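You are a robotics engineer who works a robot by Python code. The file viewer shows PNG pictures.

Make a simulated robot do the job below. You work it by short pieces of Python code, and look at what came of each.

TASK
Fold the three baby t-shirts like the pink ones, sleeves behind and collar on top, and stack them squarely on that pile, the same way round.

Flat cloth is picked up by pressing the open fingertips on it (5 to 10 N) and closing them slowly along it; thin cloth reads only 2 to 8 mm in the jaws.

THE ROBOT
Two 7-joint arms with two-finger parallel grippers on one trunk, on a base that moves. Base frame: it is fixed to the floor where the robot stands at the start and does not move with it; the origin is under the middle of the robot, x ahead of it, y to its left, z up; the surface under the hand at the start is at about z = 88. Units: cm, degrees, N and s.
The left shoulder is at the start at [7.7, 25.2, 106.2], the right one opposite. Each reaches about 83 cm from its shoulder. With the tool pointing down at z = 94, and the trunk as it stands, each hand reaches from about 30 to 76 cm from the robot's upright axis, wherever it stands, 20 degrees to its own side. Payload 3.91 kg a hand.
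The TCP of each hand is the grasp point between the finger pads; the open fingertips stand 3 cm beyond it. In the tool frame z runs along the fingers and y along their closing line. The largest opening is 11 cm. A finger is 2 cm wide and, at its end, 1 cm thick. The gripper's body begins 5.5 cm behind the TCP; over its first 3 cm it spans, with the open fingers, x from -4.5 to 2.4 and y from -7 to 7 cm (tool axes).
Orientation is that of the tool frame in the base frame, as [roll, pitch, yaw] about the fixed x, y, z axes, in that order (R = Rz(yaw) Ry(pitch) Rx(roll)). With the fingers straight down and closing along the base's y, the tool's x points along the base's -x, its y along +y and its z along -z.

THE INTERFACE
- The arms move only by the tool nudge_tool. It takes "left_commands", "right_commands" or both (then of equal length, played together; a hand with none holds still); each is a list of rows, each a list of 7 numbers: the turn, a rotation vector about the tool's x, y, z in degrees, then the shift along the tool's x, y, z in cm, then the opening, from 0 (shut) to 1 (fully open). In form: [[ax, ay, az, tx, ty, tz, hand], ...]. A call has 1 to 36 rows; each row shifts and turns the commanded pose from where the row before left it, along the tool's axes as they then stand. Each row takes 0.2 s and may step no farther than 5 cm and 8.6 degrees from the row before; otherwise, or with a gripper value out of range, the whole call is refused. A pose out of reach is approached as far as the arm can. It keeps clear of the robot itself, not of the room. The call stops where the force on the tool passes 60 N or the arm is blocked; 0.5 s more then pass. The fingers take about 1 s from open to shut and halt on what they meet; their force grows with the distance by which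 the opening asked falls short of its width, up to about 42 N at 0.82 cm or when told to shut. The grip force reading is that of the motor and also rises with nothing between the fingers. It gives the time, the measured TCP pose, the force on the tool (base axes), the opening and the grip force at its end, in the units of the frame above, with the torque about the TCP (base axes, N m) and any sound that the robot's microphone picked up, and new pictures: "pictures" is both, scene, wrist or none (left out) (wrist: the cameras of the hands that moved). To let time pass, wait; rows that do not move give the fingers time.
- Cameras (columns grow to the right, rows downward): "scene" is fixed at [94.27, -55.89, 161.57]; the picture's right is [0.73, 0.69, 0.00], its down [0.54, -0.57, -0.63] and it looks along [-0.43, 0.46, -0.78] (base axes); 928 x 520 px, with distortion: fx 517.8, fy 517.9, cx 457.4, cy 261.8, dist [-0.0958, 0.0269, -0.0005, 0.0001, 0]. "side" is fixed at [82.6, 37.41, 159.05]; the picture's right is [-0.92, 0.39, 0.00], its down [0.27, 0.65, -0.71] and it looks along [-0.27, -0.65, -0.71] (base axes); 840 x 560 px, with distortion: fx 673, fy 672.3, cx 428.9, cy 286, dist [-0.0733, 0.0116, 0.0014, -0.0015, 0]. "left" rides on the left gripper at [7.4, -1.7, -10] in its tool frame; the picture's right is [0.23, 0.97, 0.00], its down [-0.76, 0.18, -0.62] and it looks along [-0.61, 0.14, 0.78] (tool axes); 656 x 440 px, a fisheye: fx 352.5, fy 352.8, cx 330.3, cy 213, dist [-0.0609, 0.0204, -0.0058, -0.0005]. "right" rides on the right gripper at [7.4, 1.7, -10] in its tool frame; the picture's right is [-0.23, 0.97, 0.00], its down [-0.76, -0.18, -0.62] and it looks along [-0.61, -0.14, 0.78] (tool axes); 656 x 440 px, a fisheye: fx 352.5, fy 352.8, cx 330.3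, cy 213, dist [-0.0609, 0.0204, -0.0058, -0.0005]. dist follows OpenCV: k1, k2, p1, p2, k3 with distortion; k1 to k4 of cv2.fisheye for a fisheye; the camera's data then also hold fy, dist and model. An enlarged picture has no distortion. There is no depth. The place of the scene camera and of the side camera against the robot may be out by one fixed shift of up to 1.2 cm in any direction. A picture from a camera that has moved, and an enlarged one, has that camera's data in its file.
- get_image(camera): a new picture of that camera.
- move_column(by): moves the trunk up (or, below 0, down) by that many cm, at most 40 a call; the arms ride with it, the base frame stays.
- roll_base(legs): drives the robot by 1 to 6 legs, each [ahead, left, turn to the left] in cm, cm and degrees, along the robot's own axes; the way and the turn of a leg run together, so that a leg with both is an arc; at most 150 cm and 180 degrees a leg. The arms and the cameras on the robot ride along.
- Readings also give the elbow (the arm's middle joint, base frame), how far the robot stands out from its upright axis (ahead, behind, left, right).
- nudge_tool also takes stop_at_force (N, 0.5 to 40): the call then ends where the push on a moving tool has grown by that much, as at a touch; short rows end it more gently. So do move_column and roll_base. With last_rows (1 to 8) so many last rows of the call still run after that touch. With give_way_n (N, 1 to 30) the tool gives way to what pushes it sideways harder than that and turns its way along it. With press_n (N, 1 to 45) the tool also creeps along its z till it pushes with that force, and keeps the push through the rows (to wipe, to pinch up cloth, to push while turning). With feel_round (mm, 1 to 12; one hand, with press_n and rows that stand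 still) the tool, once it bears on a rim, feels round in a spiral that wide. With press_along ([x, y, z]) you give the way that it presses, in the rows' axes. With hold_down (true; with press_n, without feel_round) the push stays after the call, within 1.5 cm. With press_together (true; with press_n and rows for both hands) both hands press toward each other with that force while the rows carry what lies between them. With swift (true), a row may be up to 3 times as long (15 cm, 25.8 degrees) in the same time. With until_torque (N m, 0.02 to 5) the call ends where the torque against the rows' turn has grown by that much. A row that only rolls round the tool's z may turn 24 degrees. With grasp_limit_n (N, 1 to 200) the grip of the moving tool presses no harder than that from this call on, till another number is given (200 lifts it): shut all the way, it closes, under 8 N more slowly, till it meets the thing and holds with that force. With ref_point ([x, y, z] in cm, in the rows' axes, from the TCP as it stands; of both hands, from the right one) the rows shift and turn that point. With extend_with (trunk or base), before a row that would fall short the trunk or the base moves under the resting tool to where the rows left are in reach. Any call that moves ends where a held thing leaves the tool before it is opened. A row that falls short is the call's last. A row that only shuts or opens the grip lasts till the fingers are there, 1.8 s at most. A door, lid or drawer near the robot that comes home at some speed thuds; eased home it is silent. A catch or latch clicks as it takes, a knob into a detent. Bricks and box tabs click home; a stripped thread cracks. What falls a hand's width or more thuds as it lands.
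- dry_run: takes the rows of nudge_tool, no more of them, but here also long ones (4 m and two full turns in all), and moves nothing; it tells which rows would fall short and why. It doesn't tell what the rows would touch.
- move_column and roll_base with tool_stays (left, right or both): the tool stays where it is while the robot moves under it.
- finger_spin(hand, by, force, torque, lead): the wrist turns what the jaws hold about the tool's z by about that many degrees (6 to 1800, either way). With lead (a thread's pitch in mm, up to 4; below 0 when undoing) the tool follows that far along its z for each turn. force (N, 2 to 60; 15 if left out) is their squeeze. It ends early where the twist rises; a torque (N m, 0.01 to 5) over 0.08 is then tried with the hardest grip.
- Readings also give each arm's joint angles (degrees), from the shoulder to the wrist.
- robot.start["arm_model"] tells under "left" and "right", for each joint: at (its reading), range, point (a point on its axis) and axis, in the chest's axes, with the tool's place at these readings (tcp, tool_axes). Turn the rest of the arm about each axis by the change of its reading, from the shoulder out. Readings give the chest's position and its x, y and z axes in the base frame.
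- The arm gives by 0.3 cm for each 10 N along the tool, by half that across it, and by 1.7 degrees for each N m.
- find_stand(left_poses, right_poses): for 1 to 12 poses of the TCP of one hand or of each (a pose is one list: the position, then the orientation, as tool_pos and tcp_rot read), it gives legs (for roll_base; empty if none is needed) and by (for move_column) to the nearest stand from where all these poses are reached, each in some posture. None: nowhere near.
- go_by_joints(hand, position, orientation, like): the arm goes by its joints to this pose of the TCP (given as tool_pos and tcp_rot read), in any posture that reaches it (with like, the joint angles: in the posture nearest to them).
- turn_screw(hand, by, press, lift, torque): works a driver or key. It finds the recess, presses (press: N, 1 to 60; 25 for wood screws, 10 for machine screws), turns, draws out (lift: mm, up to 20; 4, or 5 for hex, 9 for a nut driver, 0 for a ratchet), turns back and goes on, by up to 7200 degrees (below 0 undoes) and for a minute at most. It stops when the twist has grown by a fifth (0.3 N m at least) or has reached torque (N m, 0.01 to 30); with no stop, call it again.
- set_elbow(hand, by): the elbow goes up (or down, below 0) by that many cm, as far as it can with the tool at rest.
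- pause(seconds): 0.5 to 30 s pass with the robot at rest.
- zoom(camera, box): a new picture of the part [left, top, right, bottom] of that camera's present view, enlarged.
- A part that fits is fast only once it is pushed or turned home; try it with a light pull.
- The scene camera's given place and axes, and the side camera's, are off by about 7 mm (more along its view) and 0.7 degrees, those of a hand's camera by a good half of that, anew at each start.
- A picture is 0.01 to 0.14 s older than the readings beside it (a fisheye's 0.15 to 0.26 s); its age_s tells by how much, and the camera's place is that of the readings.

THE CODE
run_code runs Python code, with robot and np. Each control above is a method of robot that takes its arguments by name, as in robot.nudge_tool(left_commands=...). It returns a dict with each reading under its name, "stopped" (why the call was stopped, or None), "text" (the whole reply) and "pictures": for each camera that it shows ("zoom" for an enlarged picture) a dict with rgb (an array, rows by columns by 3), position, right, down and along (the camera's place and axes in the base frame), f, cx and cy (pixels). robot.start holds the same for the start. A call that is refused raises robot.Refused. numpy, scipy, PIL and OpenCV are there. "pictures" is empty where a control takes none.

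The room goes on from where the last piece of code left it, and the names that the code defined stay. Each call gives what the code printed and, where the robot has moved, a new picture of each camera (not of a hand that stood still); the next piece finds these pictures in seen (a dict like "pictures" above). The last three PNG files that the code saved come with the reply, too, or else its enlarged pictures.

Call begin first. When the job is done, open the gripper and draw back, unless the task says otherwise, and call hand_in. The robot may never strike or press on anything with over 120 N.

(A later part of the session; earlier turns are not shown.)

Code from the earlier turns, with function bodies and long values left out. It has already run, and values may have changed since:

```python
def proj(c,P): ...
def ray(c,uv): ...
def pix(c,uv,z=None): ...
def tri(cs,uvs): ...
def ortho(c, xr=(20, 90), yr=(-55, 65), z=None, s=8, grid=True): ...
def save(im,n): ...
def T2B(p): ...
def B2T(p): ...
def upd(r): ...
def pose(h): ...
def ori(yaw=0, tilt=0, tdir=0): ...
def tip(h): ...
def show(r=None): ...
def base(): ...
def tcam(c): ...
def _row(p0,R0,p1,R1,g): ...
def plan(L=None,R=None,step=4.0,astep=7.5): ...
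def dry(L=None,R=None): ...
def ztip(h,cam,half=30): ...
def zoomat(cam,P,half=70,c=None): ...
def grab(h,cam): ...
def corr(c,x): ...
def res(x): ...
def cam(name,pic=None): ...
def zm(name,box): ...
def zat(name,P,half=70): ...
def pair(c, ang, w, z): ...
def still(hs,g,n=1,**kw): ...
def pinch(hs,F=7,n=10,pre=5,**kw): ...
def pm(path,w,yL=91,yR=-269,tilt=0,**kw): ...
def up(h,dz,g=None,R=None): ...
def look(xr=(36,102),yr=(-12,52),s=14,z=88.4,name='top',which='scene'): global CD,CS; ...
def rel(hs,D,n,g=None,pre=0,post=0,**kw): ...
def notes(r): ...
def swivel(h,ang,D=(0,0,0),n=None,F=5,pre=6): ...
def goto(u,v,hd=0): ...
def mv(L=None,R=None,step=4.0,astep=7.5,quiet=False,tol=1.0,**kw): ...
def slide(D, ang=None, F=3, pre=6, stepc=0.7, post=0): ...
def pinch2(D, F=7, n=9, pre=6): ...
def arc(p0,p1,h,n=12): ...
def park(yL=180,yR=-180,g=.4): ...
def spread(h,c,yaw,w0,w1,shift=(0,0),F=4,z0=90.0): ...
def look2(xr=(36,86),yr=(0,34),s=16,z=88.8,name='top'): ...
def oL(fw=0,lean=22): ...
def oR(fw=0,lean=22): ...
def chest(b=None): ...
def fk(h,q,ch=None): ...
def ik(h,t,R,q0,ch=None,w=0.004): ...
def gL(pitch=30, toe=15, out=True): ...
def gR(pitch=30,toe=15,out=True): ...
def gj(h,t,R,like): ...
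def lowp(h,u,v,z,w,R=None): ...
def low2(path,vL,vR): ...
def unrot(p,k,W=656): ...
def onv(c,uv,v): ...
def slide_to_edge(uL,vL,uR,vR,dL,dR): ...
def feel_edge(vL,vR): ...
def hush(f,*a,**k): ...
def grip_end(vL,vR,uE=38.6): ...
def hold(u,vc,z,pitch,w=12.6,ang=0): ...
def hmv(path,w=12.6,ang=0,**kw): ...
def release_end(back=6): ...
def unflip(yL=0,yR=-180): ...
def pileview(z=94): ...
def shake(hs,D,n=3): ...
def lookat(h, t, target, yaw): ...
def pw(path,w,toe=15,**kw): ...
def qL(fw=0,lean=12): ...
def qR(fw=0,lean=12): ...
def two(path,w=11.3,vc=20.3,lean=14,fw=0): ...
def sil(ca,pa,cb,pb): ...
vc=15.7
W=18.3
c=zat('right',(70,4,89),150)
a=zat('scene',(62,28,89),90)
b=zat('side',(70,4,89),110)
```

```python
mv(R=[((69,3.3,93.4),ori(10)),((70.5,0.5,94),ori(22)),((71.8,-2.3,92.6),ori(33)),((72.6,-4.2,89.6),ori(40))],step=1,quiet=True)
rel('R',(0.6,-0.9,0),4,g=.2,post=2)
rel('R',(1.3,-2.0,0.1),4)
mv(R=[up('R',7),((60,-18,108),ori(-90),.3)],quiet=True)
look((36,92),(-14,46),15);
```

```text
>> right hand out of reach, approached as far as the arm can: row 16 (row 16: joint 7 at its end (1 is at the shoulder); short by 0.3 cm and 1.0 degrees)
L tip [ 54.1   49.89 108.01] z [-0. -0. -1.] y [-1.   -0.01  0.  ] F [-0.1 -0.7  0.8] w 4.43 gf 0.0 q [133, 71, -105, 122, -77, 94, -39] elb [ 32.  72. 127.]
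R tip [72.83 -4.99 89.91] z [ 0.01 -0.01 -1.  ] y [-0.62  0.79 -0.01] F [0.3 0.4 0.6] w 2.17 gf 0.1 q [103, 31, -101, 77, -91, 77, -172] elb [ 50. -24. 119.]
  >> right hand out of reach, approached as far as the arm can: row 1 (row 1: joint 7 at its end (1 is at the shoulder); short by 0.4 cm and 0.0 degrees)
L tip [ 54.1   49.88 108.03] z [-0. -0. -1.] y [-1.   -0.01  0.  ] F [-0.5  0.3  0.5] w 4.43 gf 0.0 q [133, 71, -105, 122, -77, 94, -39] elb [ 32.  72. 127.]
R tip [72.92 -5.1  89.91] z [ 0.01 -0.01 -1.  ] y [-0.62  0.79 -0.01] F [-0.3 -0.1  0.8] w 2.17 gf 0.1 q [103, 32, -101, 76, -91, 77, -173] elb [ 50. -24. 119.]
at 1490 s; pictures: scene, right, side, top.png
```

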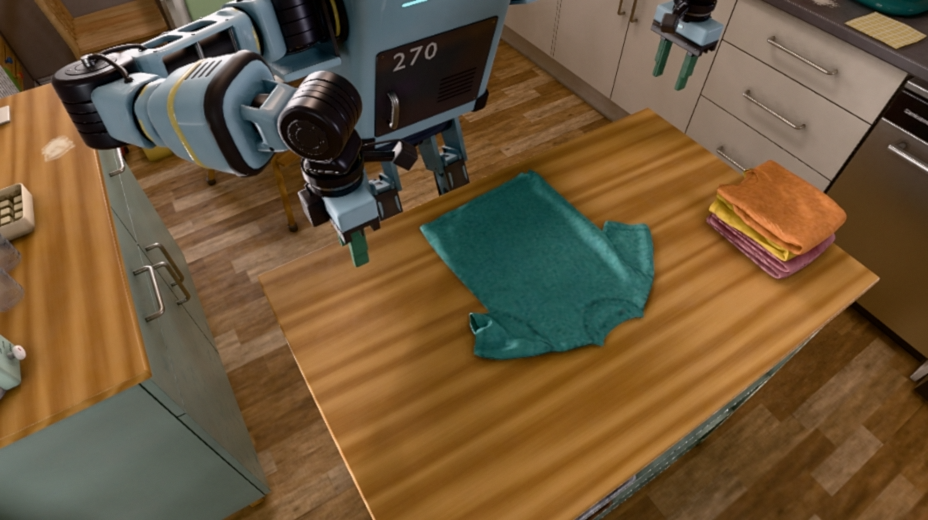

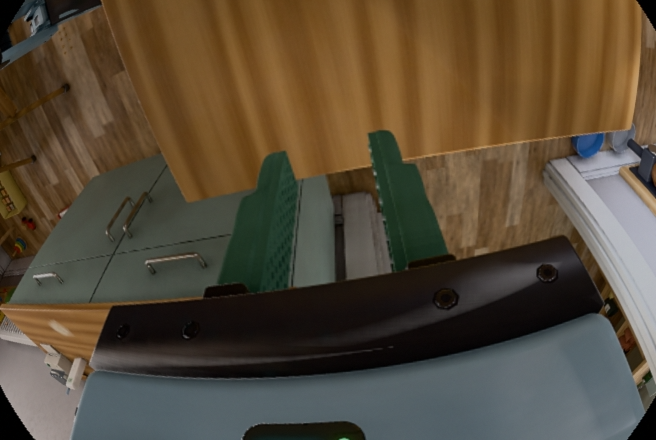

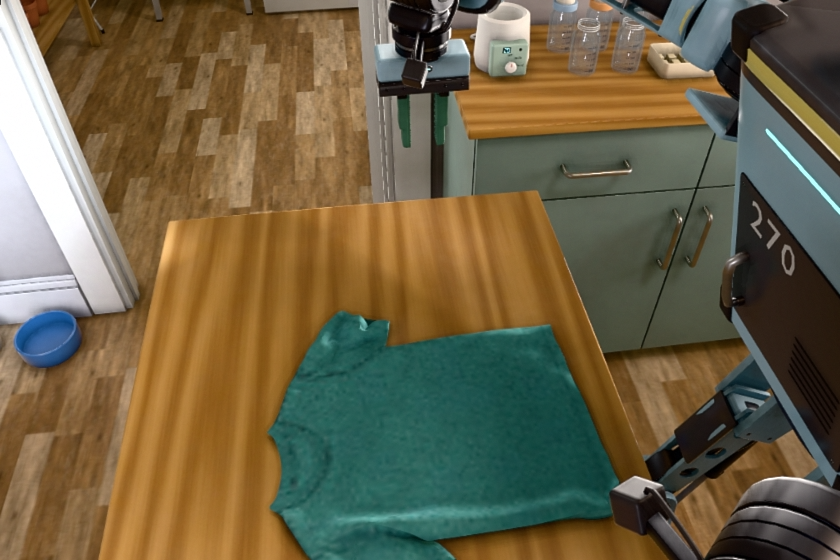

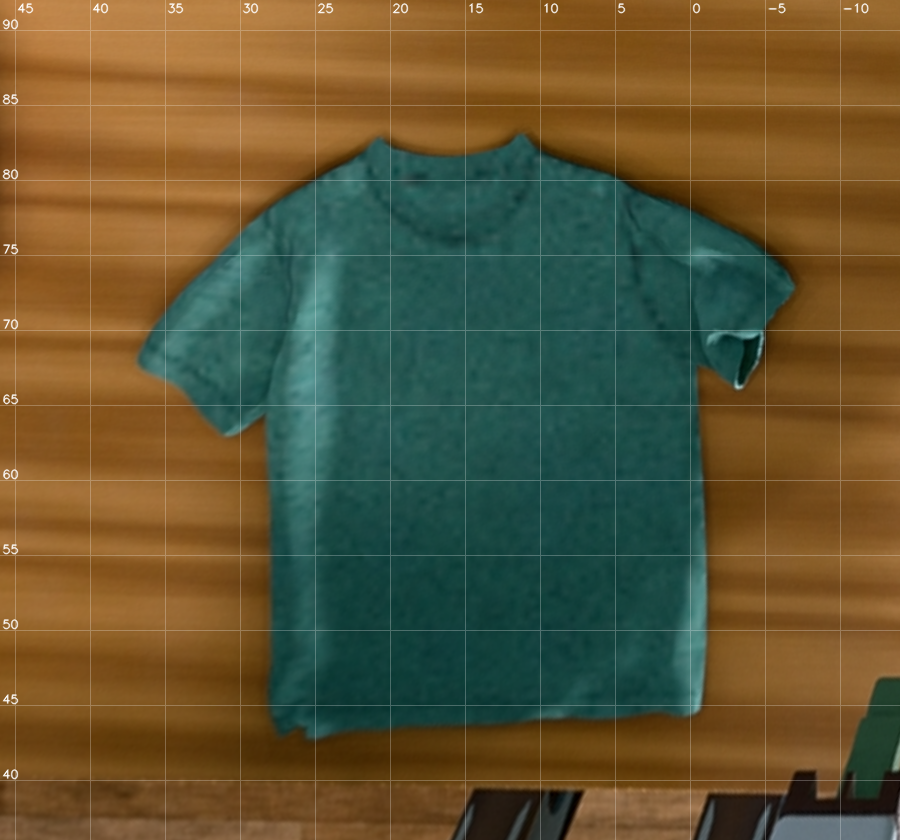

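```python
mv(L=[((48,36,104),ori(90),0),((45,28,99),ori(0),0)],quiet=True)
c=zat('left',(47,27,89),130); save(c['rgb'],'c')
mv(L=[((63,30,101),ori(60),0)],quiet=True)
c2=zat('left',(65,29,89),200); save(c2['rgb'],'b')
```

```text
at 1496 s; pictures: scene, left, side, c.png, b.png
```

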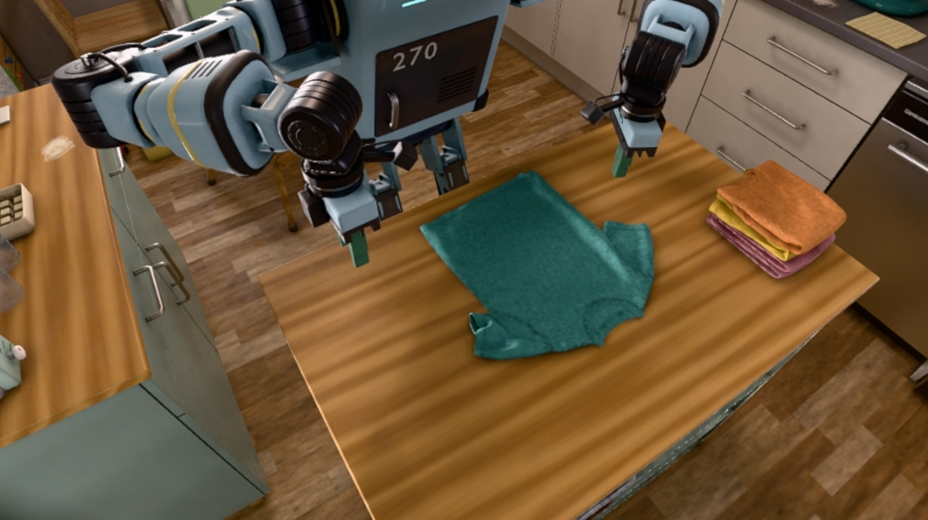

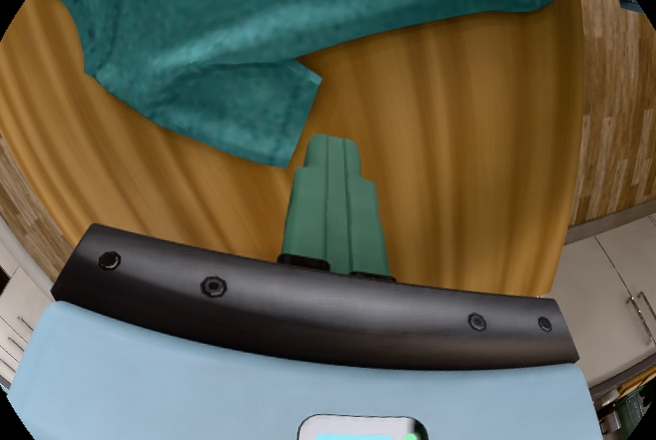

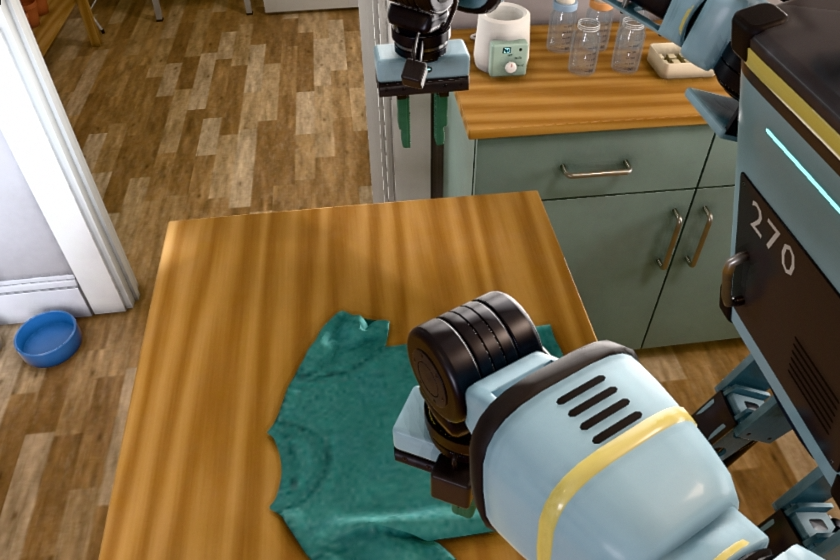

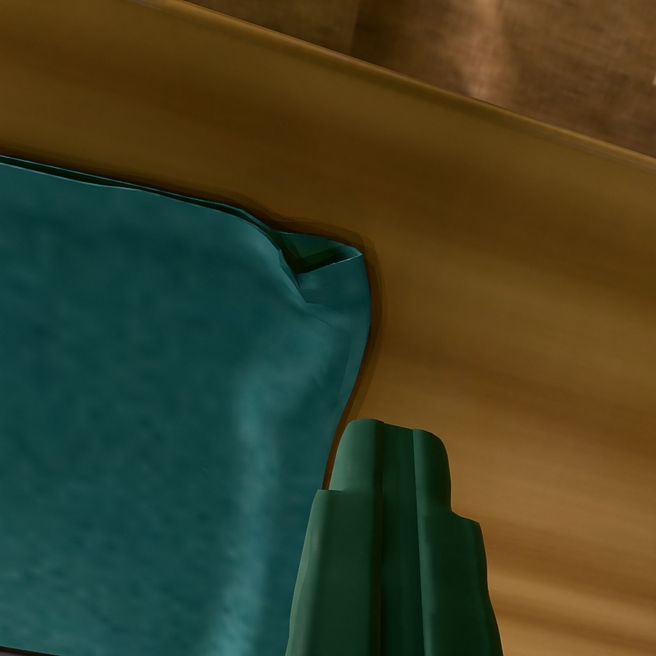

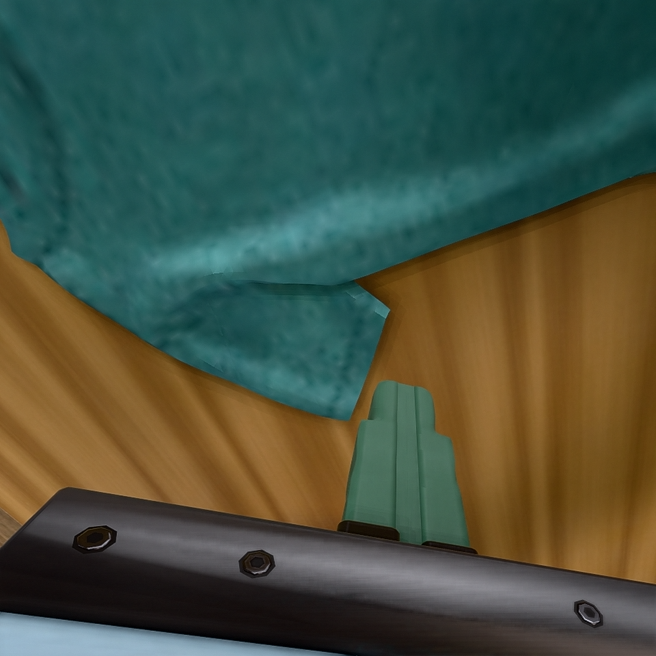

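```python
mv(R=[((64,8,100),ori(-90,0),.7),((66,8,90),)],L=[((66.5,32,96),ori(135),0),((66.5,32,90),)],step=3,quiet=True)
still('R',.7,10,press_n=6,hold_down=True)
still('L',0,10,press_n=3.5); show()
slide({'L':(3.8,3.6)},ang={'L':20},F=3.5,pre=2,stepc=.5)
mv(L=[up('L',7),((56,44,106),)],quiet=True)
a=zat('scene',(62,24,89),140); save(ortho(a,(40,88),(8,44),88.4,16),'a')
```

```text
L tip [66.53 32.01 88.44] z [ 0.01 -0.   -1.  ] y [-0.71 -0.71 -0.01] F [ 0.2  0.1 -0.5] w 0.0 gf 30.8 q [108, 30, -112, 92, -90, 69, 16] elb [ 50.  56. 121.]
R tip [65.97  7.89 88.26] z [ 0. -0. -1.] y [1. 0. 0.] F [-0.3 -1.1  4.5] w 7.7 gf 0.1 q [102, 20, -104, 87, -94, 74, -23] elb [ 52. -18. 119.]
L tip [70.29 35.54 88.25] z [ 0.01  0.   -1.  ] y [-0.42 -0.91 -0.01] F [-0.1 -0.8  2.4] w 0.0 gf 31.7 q [107, 31, -111, 83, -88, 69, 26] elb [ 49.  56. 121.]
R tip [65.97  7.89 88.25] z [ 0. -0. -1.] y [1. 0. 0.] F [ 0.  -0.8  6.6] w 7.7 gf 0.2 q [102, 20, -104, 87, -94, 74, -23] elb [ 52. -18. 119.]
at 1509 s; pictures: scene, right, left, side, a.png
```

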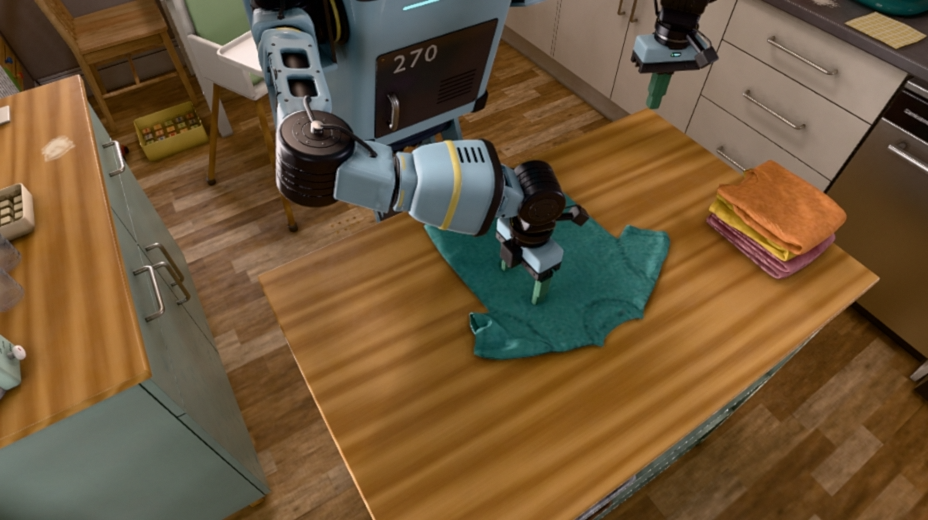

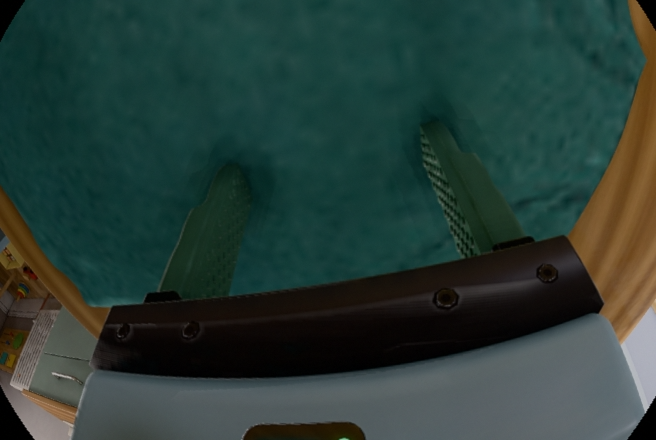

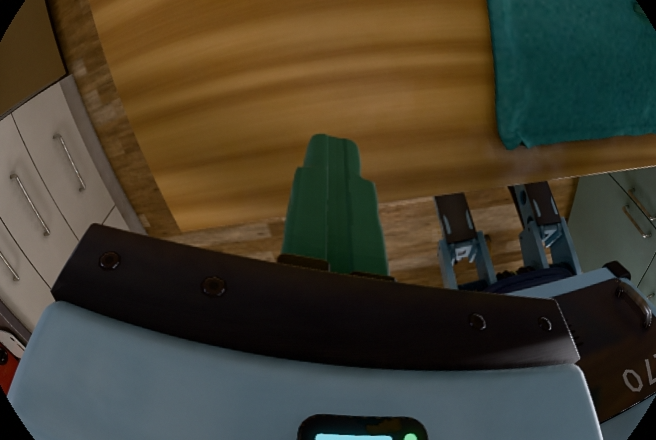

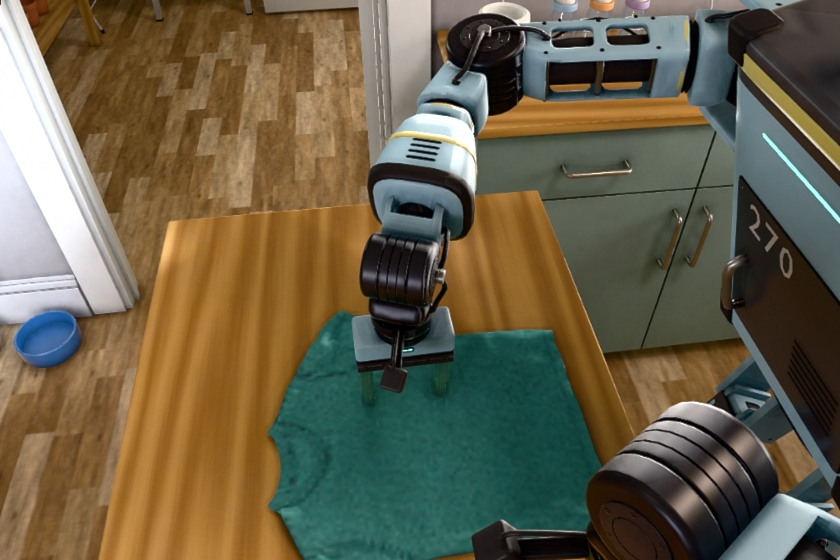

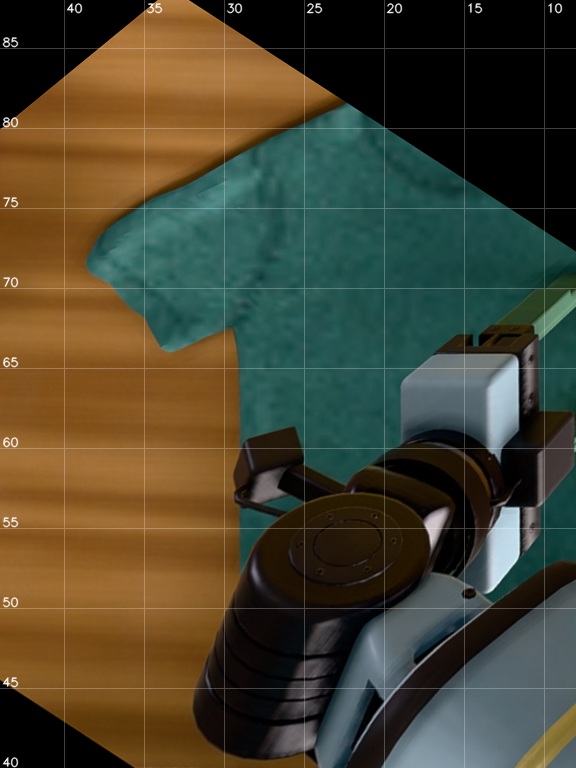

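```python
mv(R=[up('R',8),((66,-6,102),ori(-45),0)],quiet=True)
c=zat('right',(69,-3,89),110); save(c['rgb'],'c')
mv(R=[((52,-22,110),ori(-90),0)],quiet=True)
b=zat('side',(69,-3,89),60); save(b['rgb'],'b')
look((36,92),(-14,46),15);
```

```text
at 1513 s; pictures: scene, right, side, c.png, b.png, top.png
```

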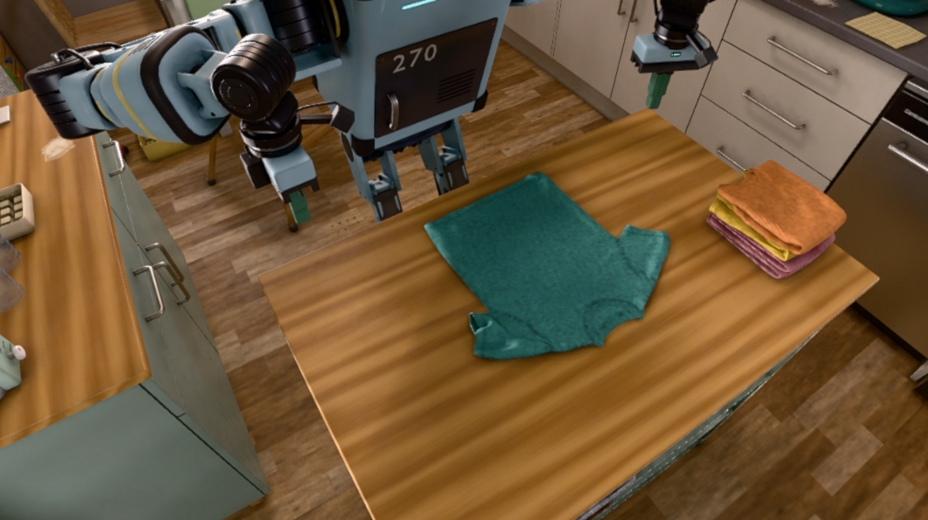

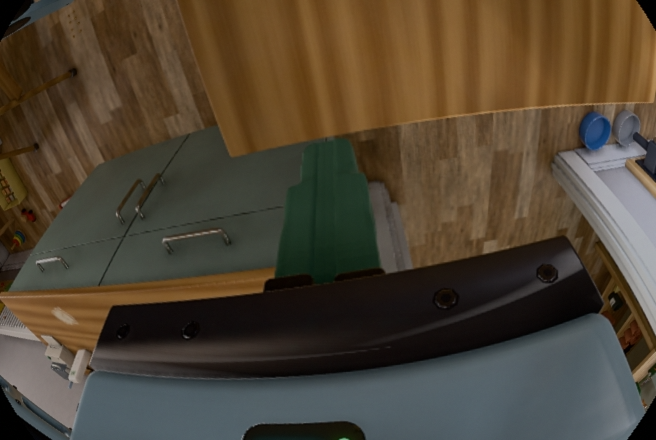

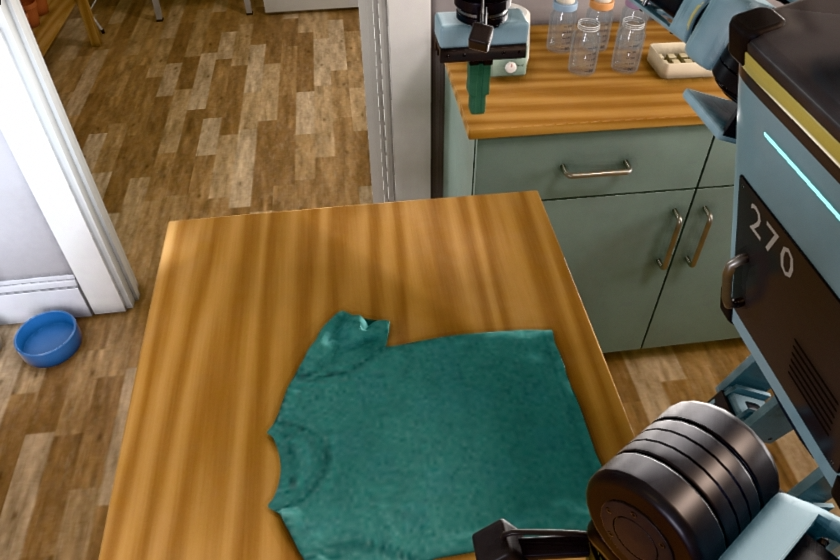

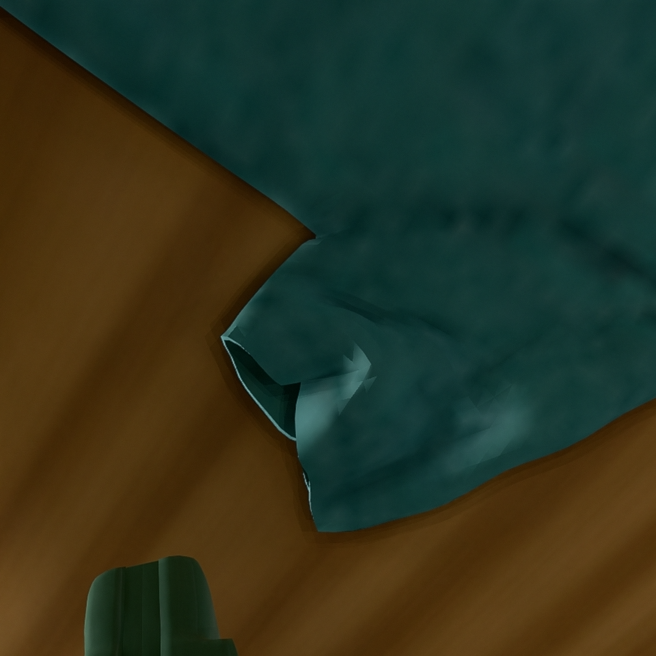

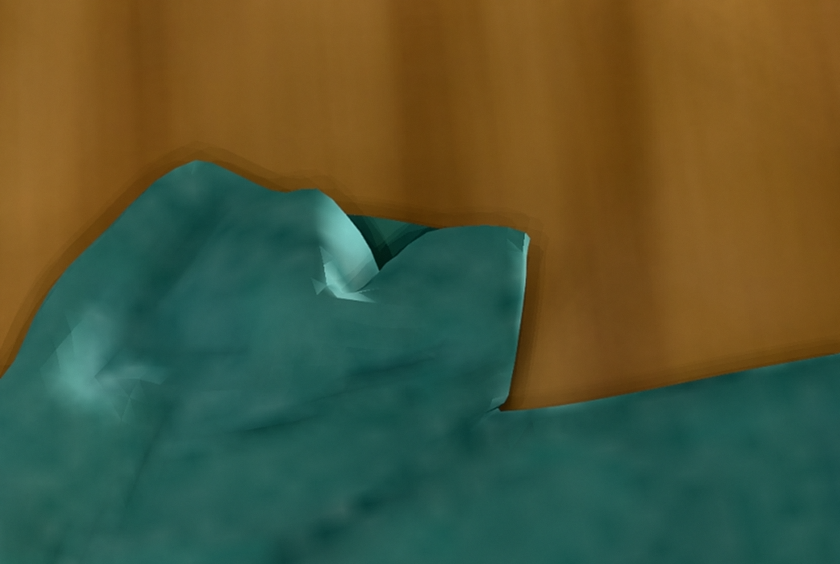

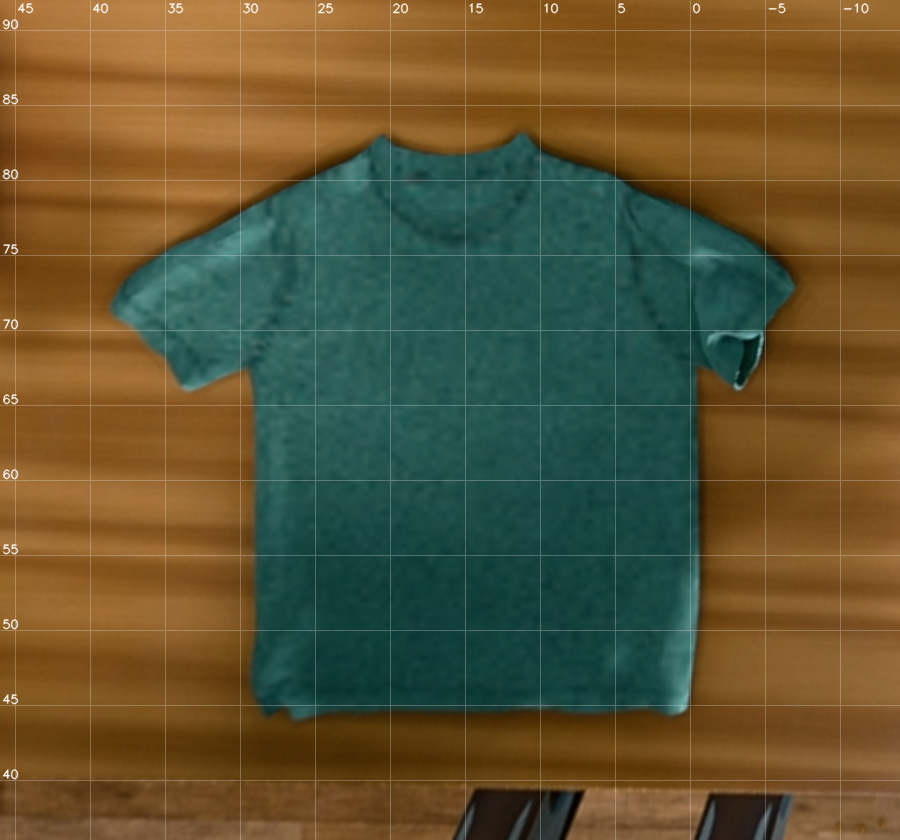

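```python
mv(L=[((66,22,100),ori(180),.7),((69,20,90),)],R=[((70.3,-1.0,97),ori(-30),0),((70.3,-1.0,90),)],step=3,quiet=True)
still('L',.7,10,press_n=6,hold_down=True)
mv(R=[((70.3,-1.0,88.65),)],step=.5,quiet=True)
rel('R',(-2.4,-4.6,0),9)
mv(R=[up('R',7),((54,-20,108),ori(-90))],quiet=True)
b=zat('side',(69,-3,89),60); save(b['rgb'],'b')
a=zat('scene',(69,-3,89),60); save(a['rgb'],'a')
```

```text
L tip [68.98 20.01 88.13] z [ 0.  0. -1.] y [-0.01 -1.   -0.  ] F [-0.3  0.   6.2] w 7.68 gf 0.1 q [106, 11, -109, 74, -86, 71, 63] elb [ 53.  44. 120.]
R tip [67.92 -5.55 88.54] z [-0. -0. -1.] y [ 0.51  0.86 -0.  ] F [-0.4 -0.5  0.4] w 0.03 gf 31.9 q [102, 38, -102, 90, -94, 75, -97] elb [ 48. -27. 119.]
at 1525 s; pictures: scene, right, left, side, b.png, a.png
```

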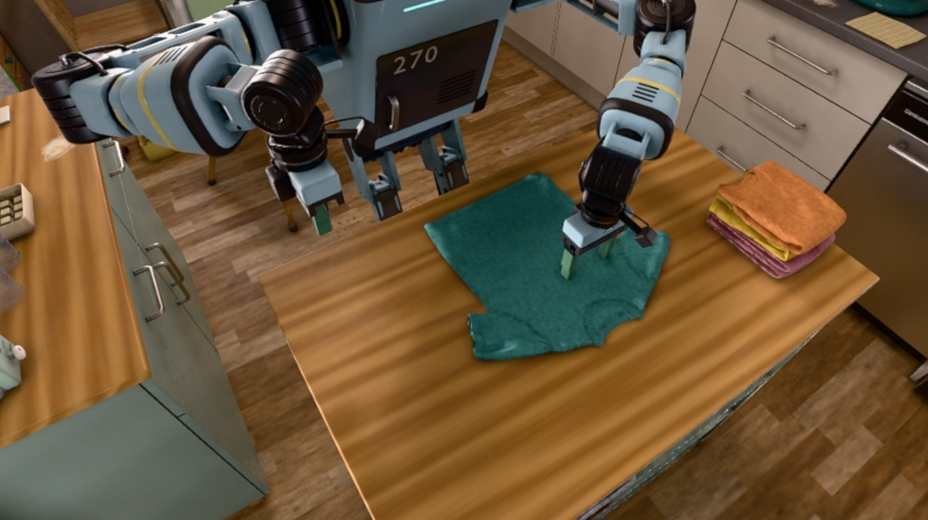

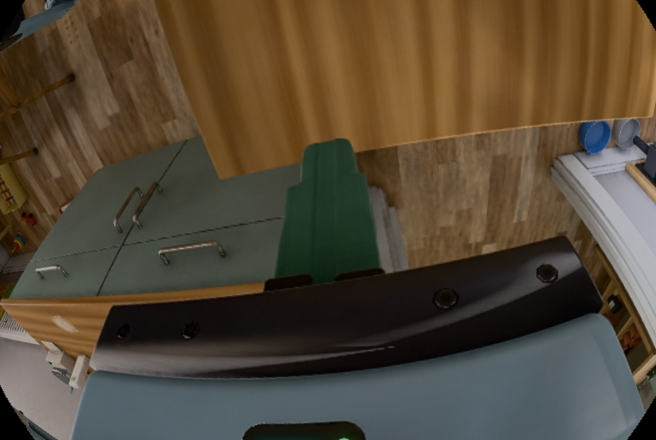

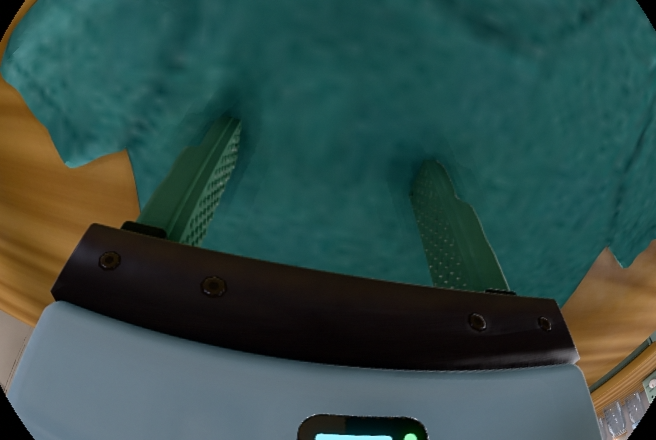

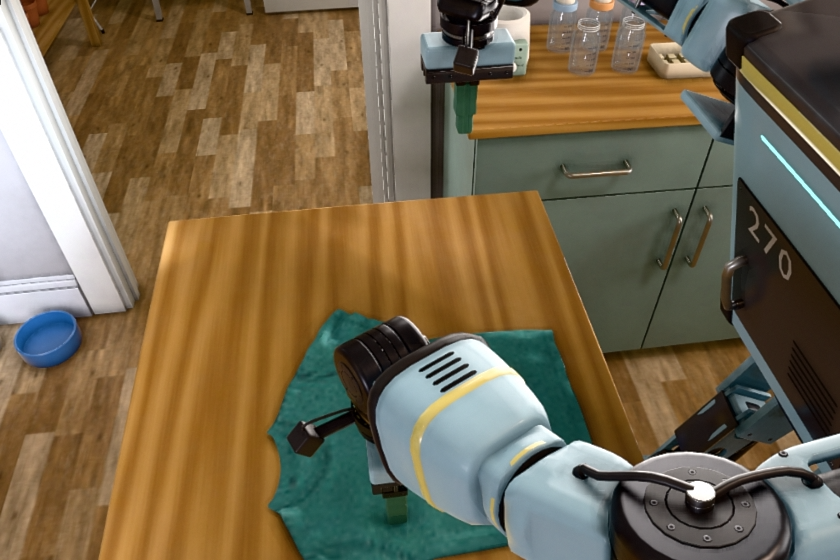

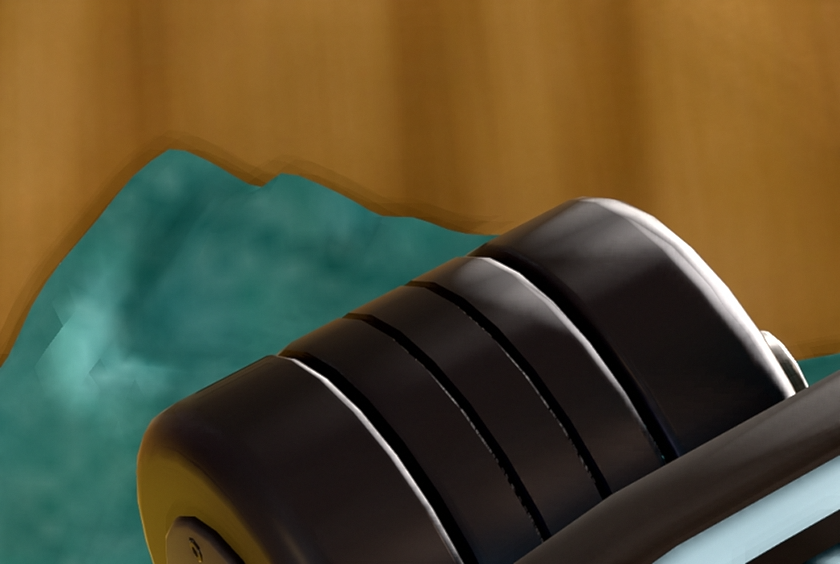

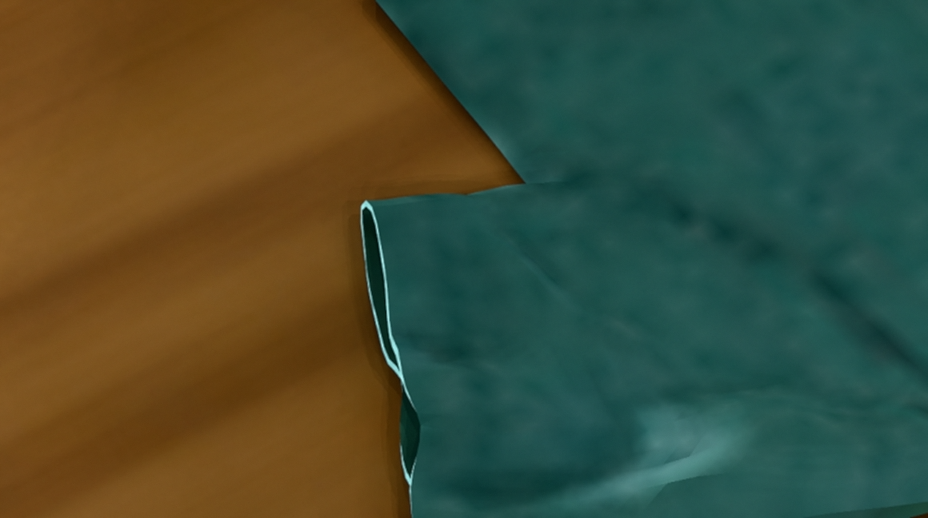

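```python
mv(L=[up('L',9)],quiet=True)
park(180,-180,.3)
goto(16,2,20)
look((36,92),(-14,46),15);
```

```text
base(T) [15.5  2.3] head 19.9 chest [ 17.5   2.8 122.3] [0.9521, 0.0901, -0.2922] trunk [-47.1, 4.3] out [48.3, 28.0, 62.6, 63.7]
at 1533 s; pictures: scene, right, left, side, top.png
```

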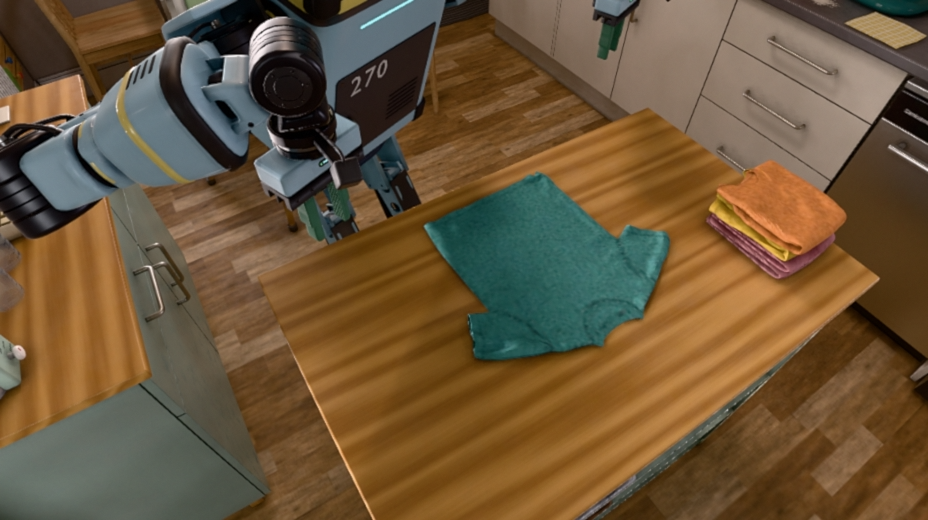

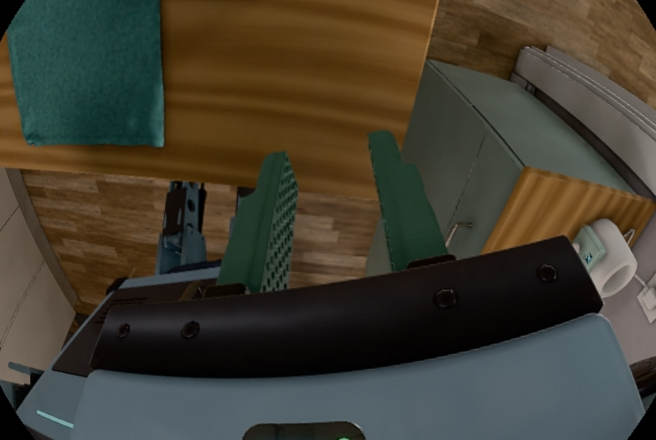

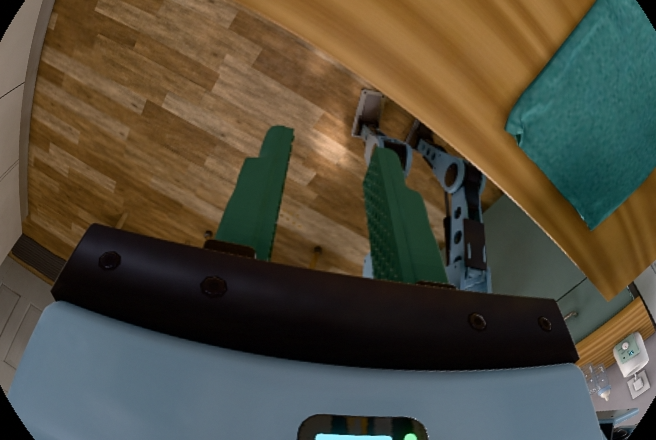

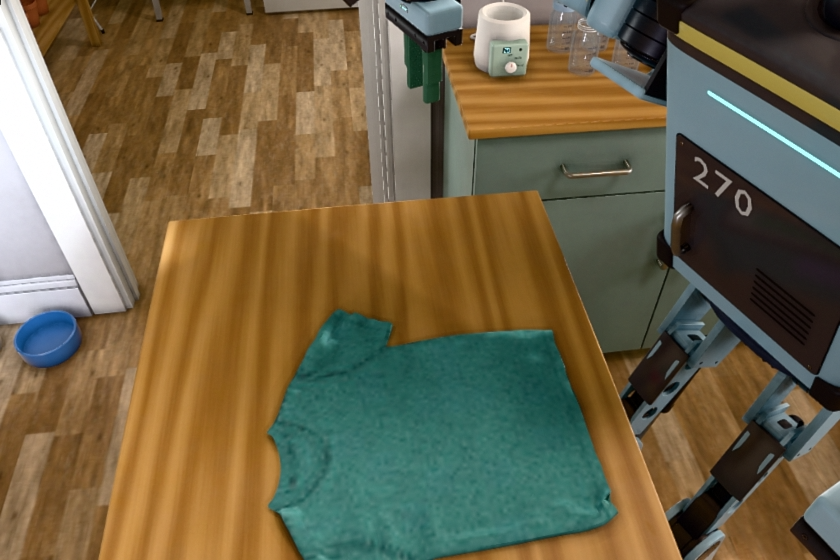

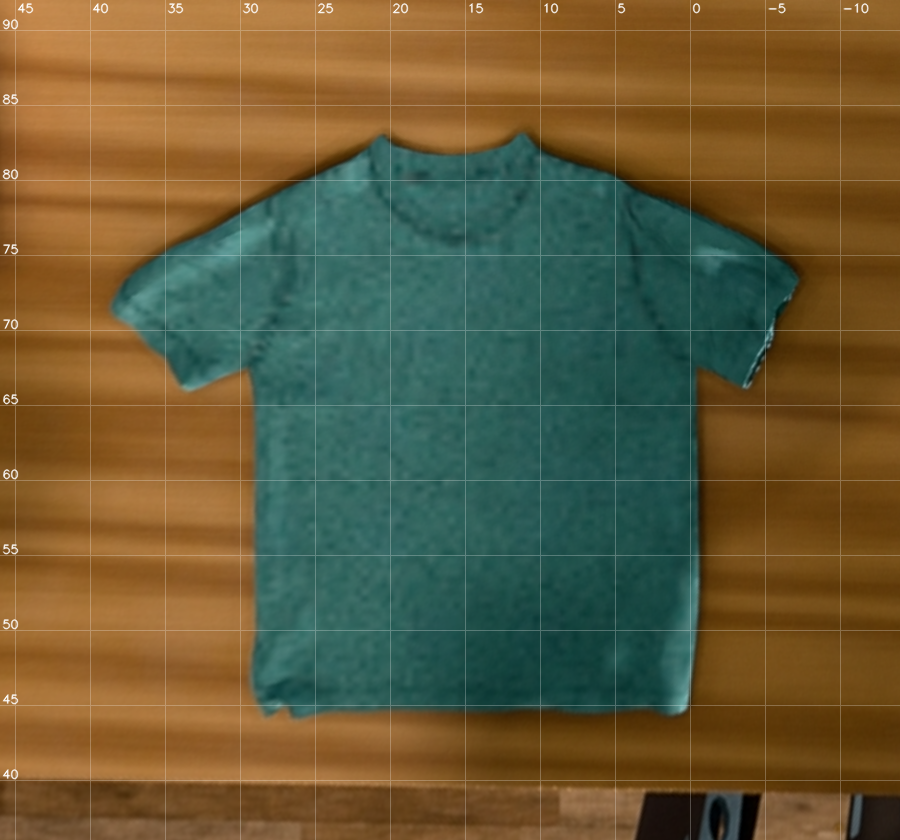

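```python
mv(L=[((44,16,104),ori(180),.24),((46.5,0.9,97),),((46.5,0.9,89.8),)],R=[((70,-10,106),ori(-180),.33),((72.6,-5.9,97),),((72.6,-5.9,89.8),)],step=3,quiet=True)
pinch2({'L':(0,1.2),'R':(0,1.7)},F=7,pre=9)
pL,pR=tip('L'),tip('R'); print(pL,pR)
mv(L=up('L',1.5),R=up('R',2),step=.7)
a=zat('scene',(60,0,89),130); save(a['rgb'],'a')
```

```text
L tip [46.58  2.16 88.24] z [ 0.  0. -1.] y [ 0. -1. -0.] F [-0.9 -1.6  7.9] w 0.34 gf 27.9 q [108, -9, -111, 102, -93, 69, 91] elb [ 44.  31. 121.]
R tip [72.67 -4.12 88.28] z [ 0.01  0.   -1.  ] y [ 0. -1. -0.] F [-0.5 -1.6  6.4] w 0.3 gf 17.4 q [103, 43, -104, 92, -94, 73, 70] elb [ 59. -31. 119.]
[46.58045325  2.15522118 88.24000914] [72.6722211  -4.11685305 88.2801188 ]
L tip [46.53  2.18 89.58] z [ 0.  0. -1.] y [ 0. -1. -0.] F [ 0.3 -0.1 -0.4] w 0.34 gf 28.5 q [110, -8, -109, 102, -92, 70, 91] elb [ 44.  31. 122.]
R tip [72.54 -4.18 89.8 ] z [ 0.01  0.   -1.  ] y [ 0. -1. -0.] F [-0.6  0.3  1.3] w 0.3 gf 18.0 q [105, 44, -103, 93, -93, 75, 70] elb [ 59. -31. 120.]
at 1544 s; pictures: scene, right, left, side, a.png
```

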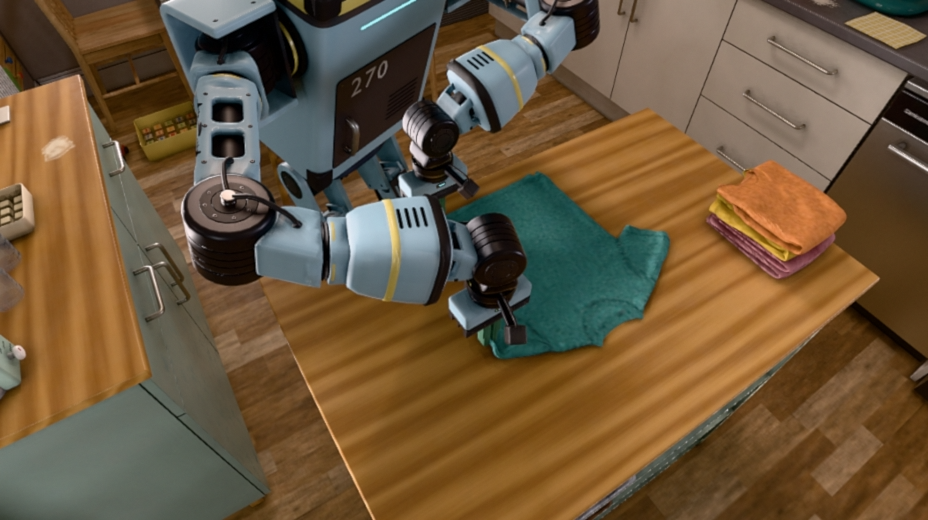

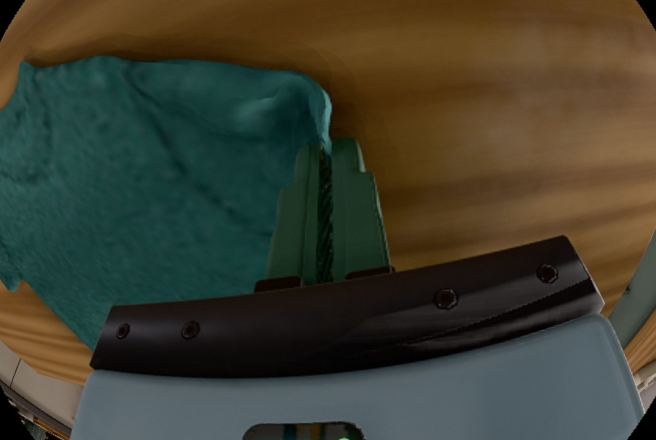

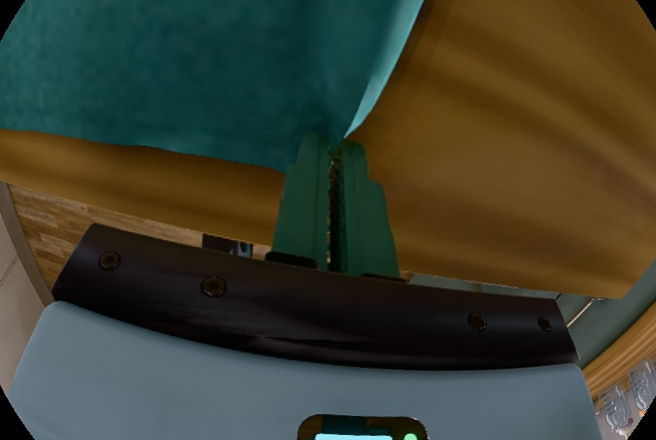

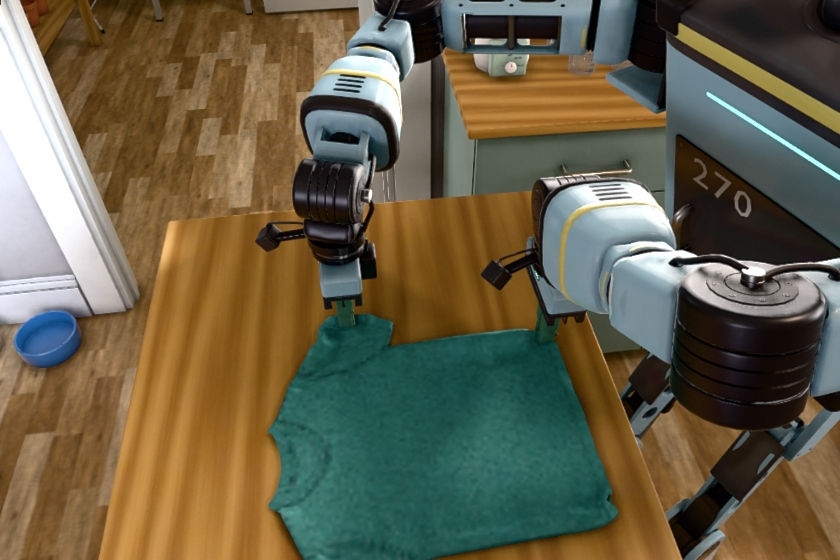

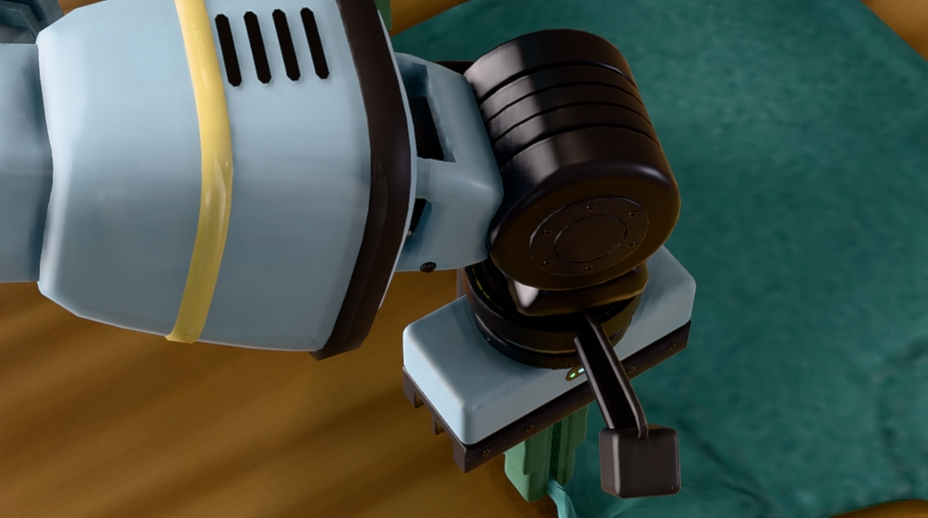

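```python
mv(L=arc(tip('L'),(46.5,11.9,89.8),3.0),R=arc(tip('R'),(72.4,17.7,89.9),8.3),step=1.6)
b=zat('side',(62,10,89),230); save(ortho(b,(40,88),(-4,28),88.8,16),'b')
```

```text
L tip [46.54 12.07 89.53] z [ 0.  0. -1.] y [ 0. -1. -0.] F [ 0.8 -0.2  1.1] w 0.34 gf 28.1 q [112, 8, -112, 113, -95, 69, 86] elb [ 41.  40. 123.]
R tip [72.46 17.75 89.93] z [ 0.  0. -1.] y [ 0. -1. -0.] F [-0.1 -0.4  1.2] w 0.3 gf 17.9 q [102, 6, -100, 56, -89, 78, 70] elb [ 59. -10. 118.]
at 1550 s; pictures: scene, right, left, side, b.png
```

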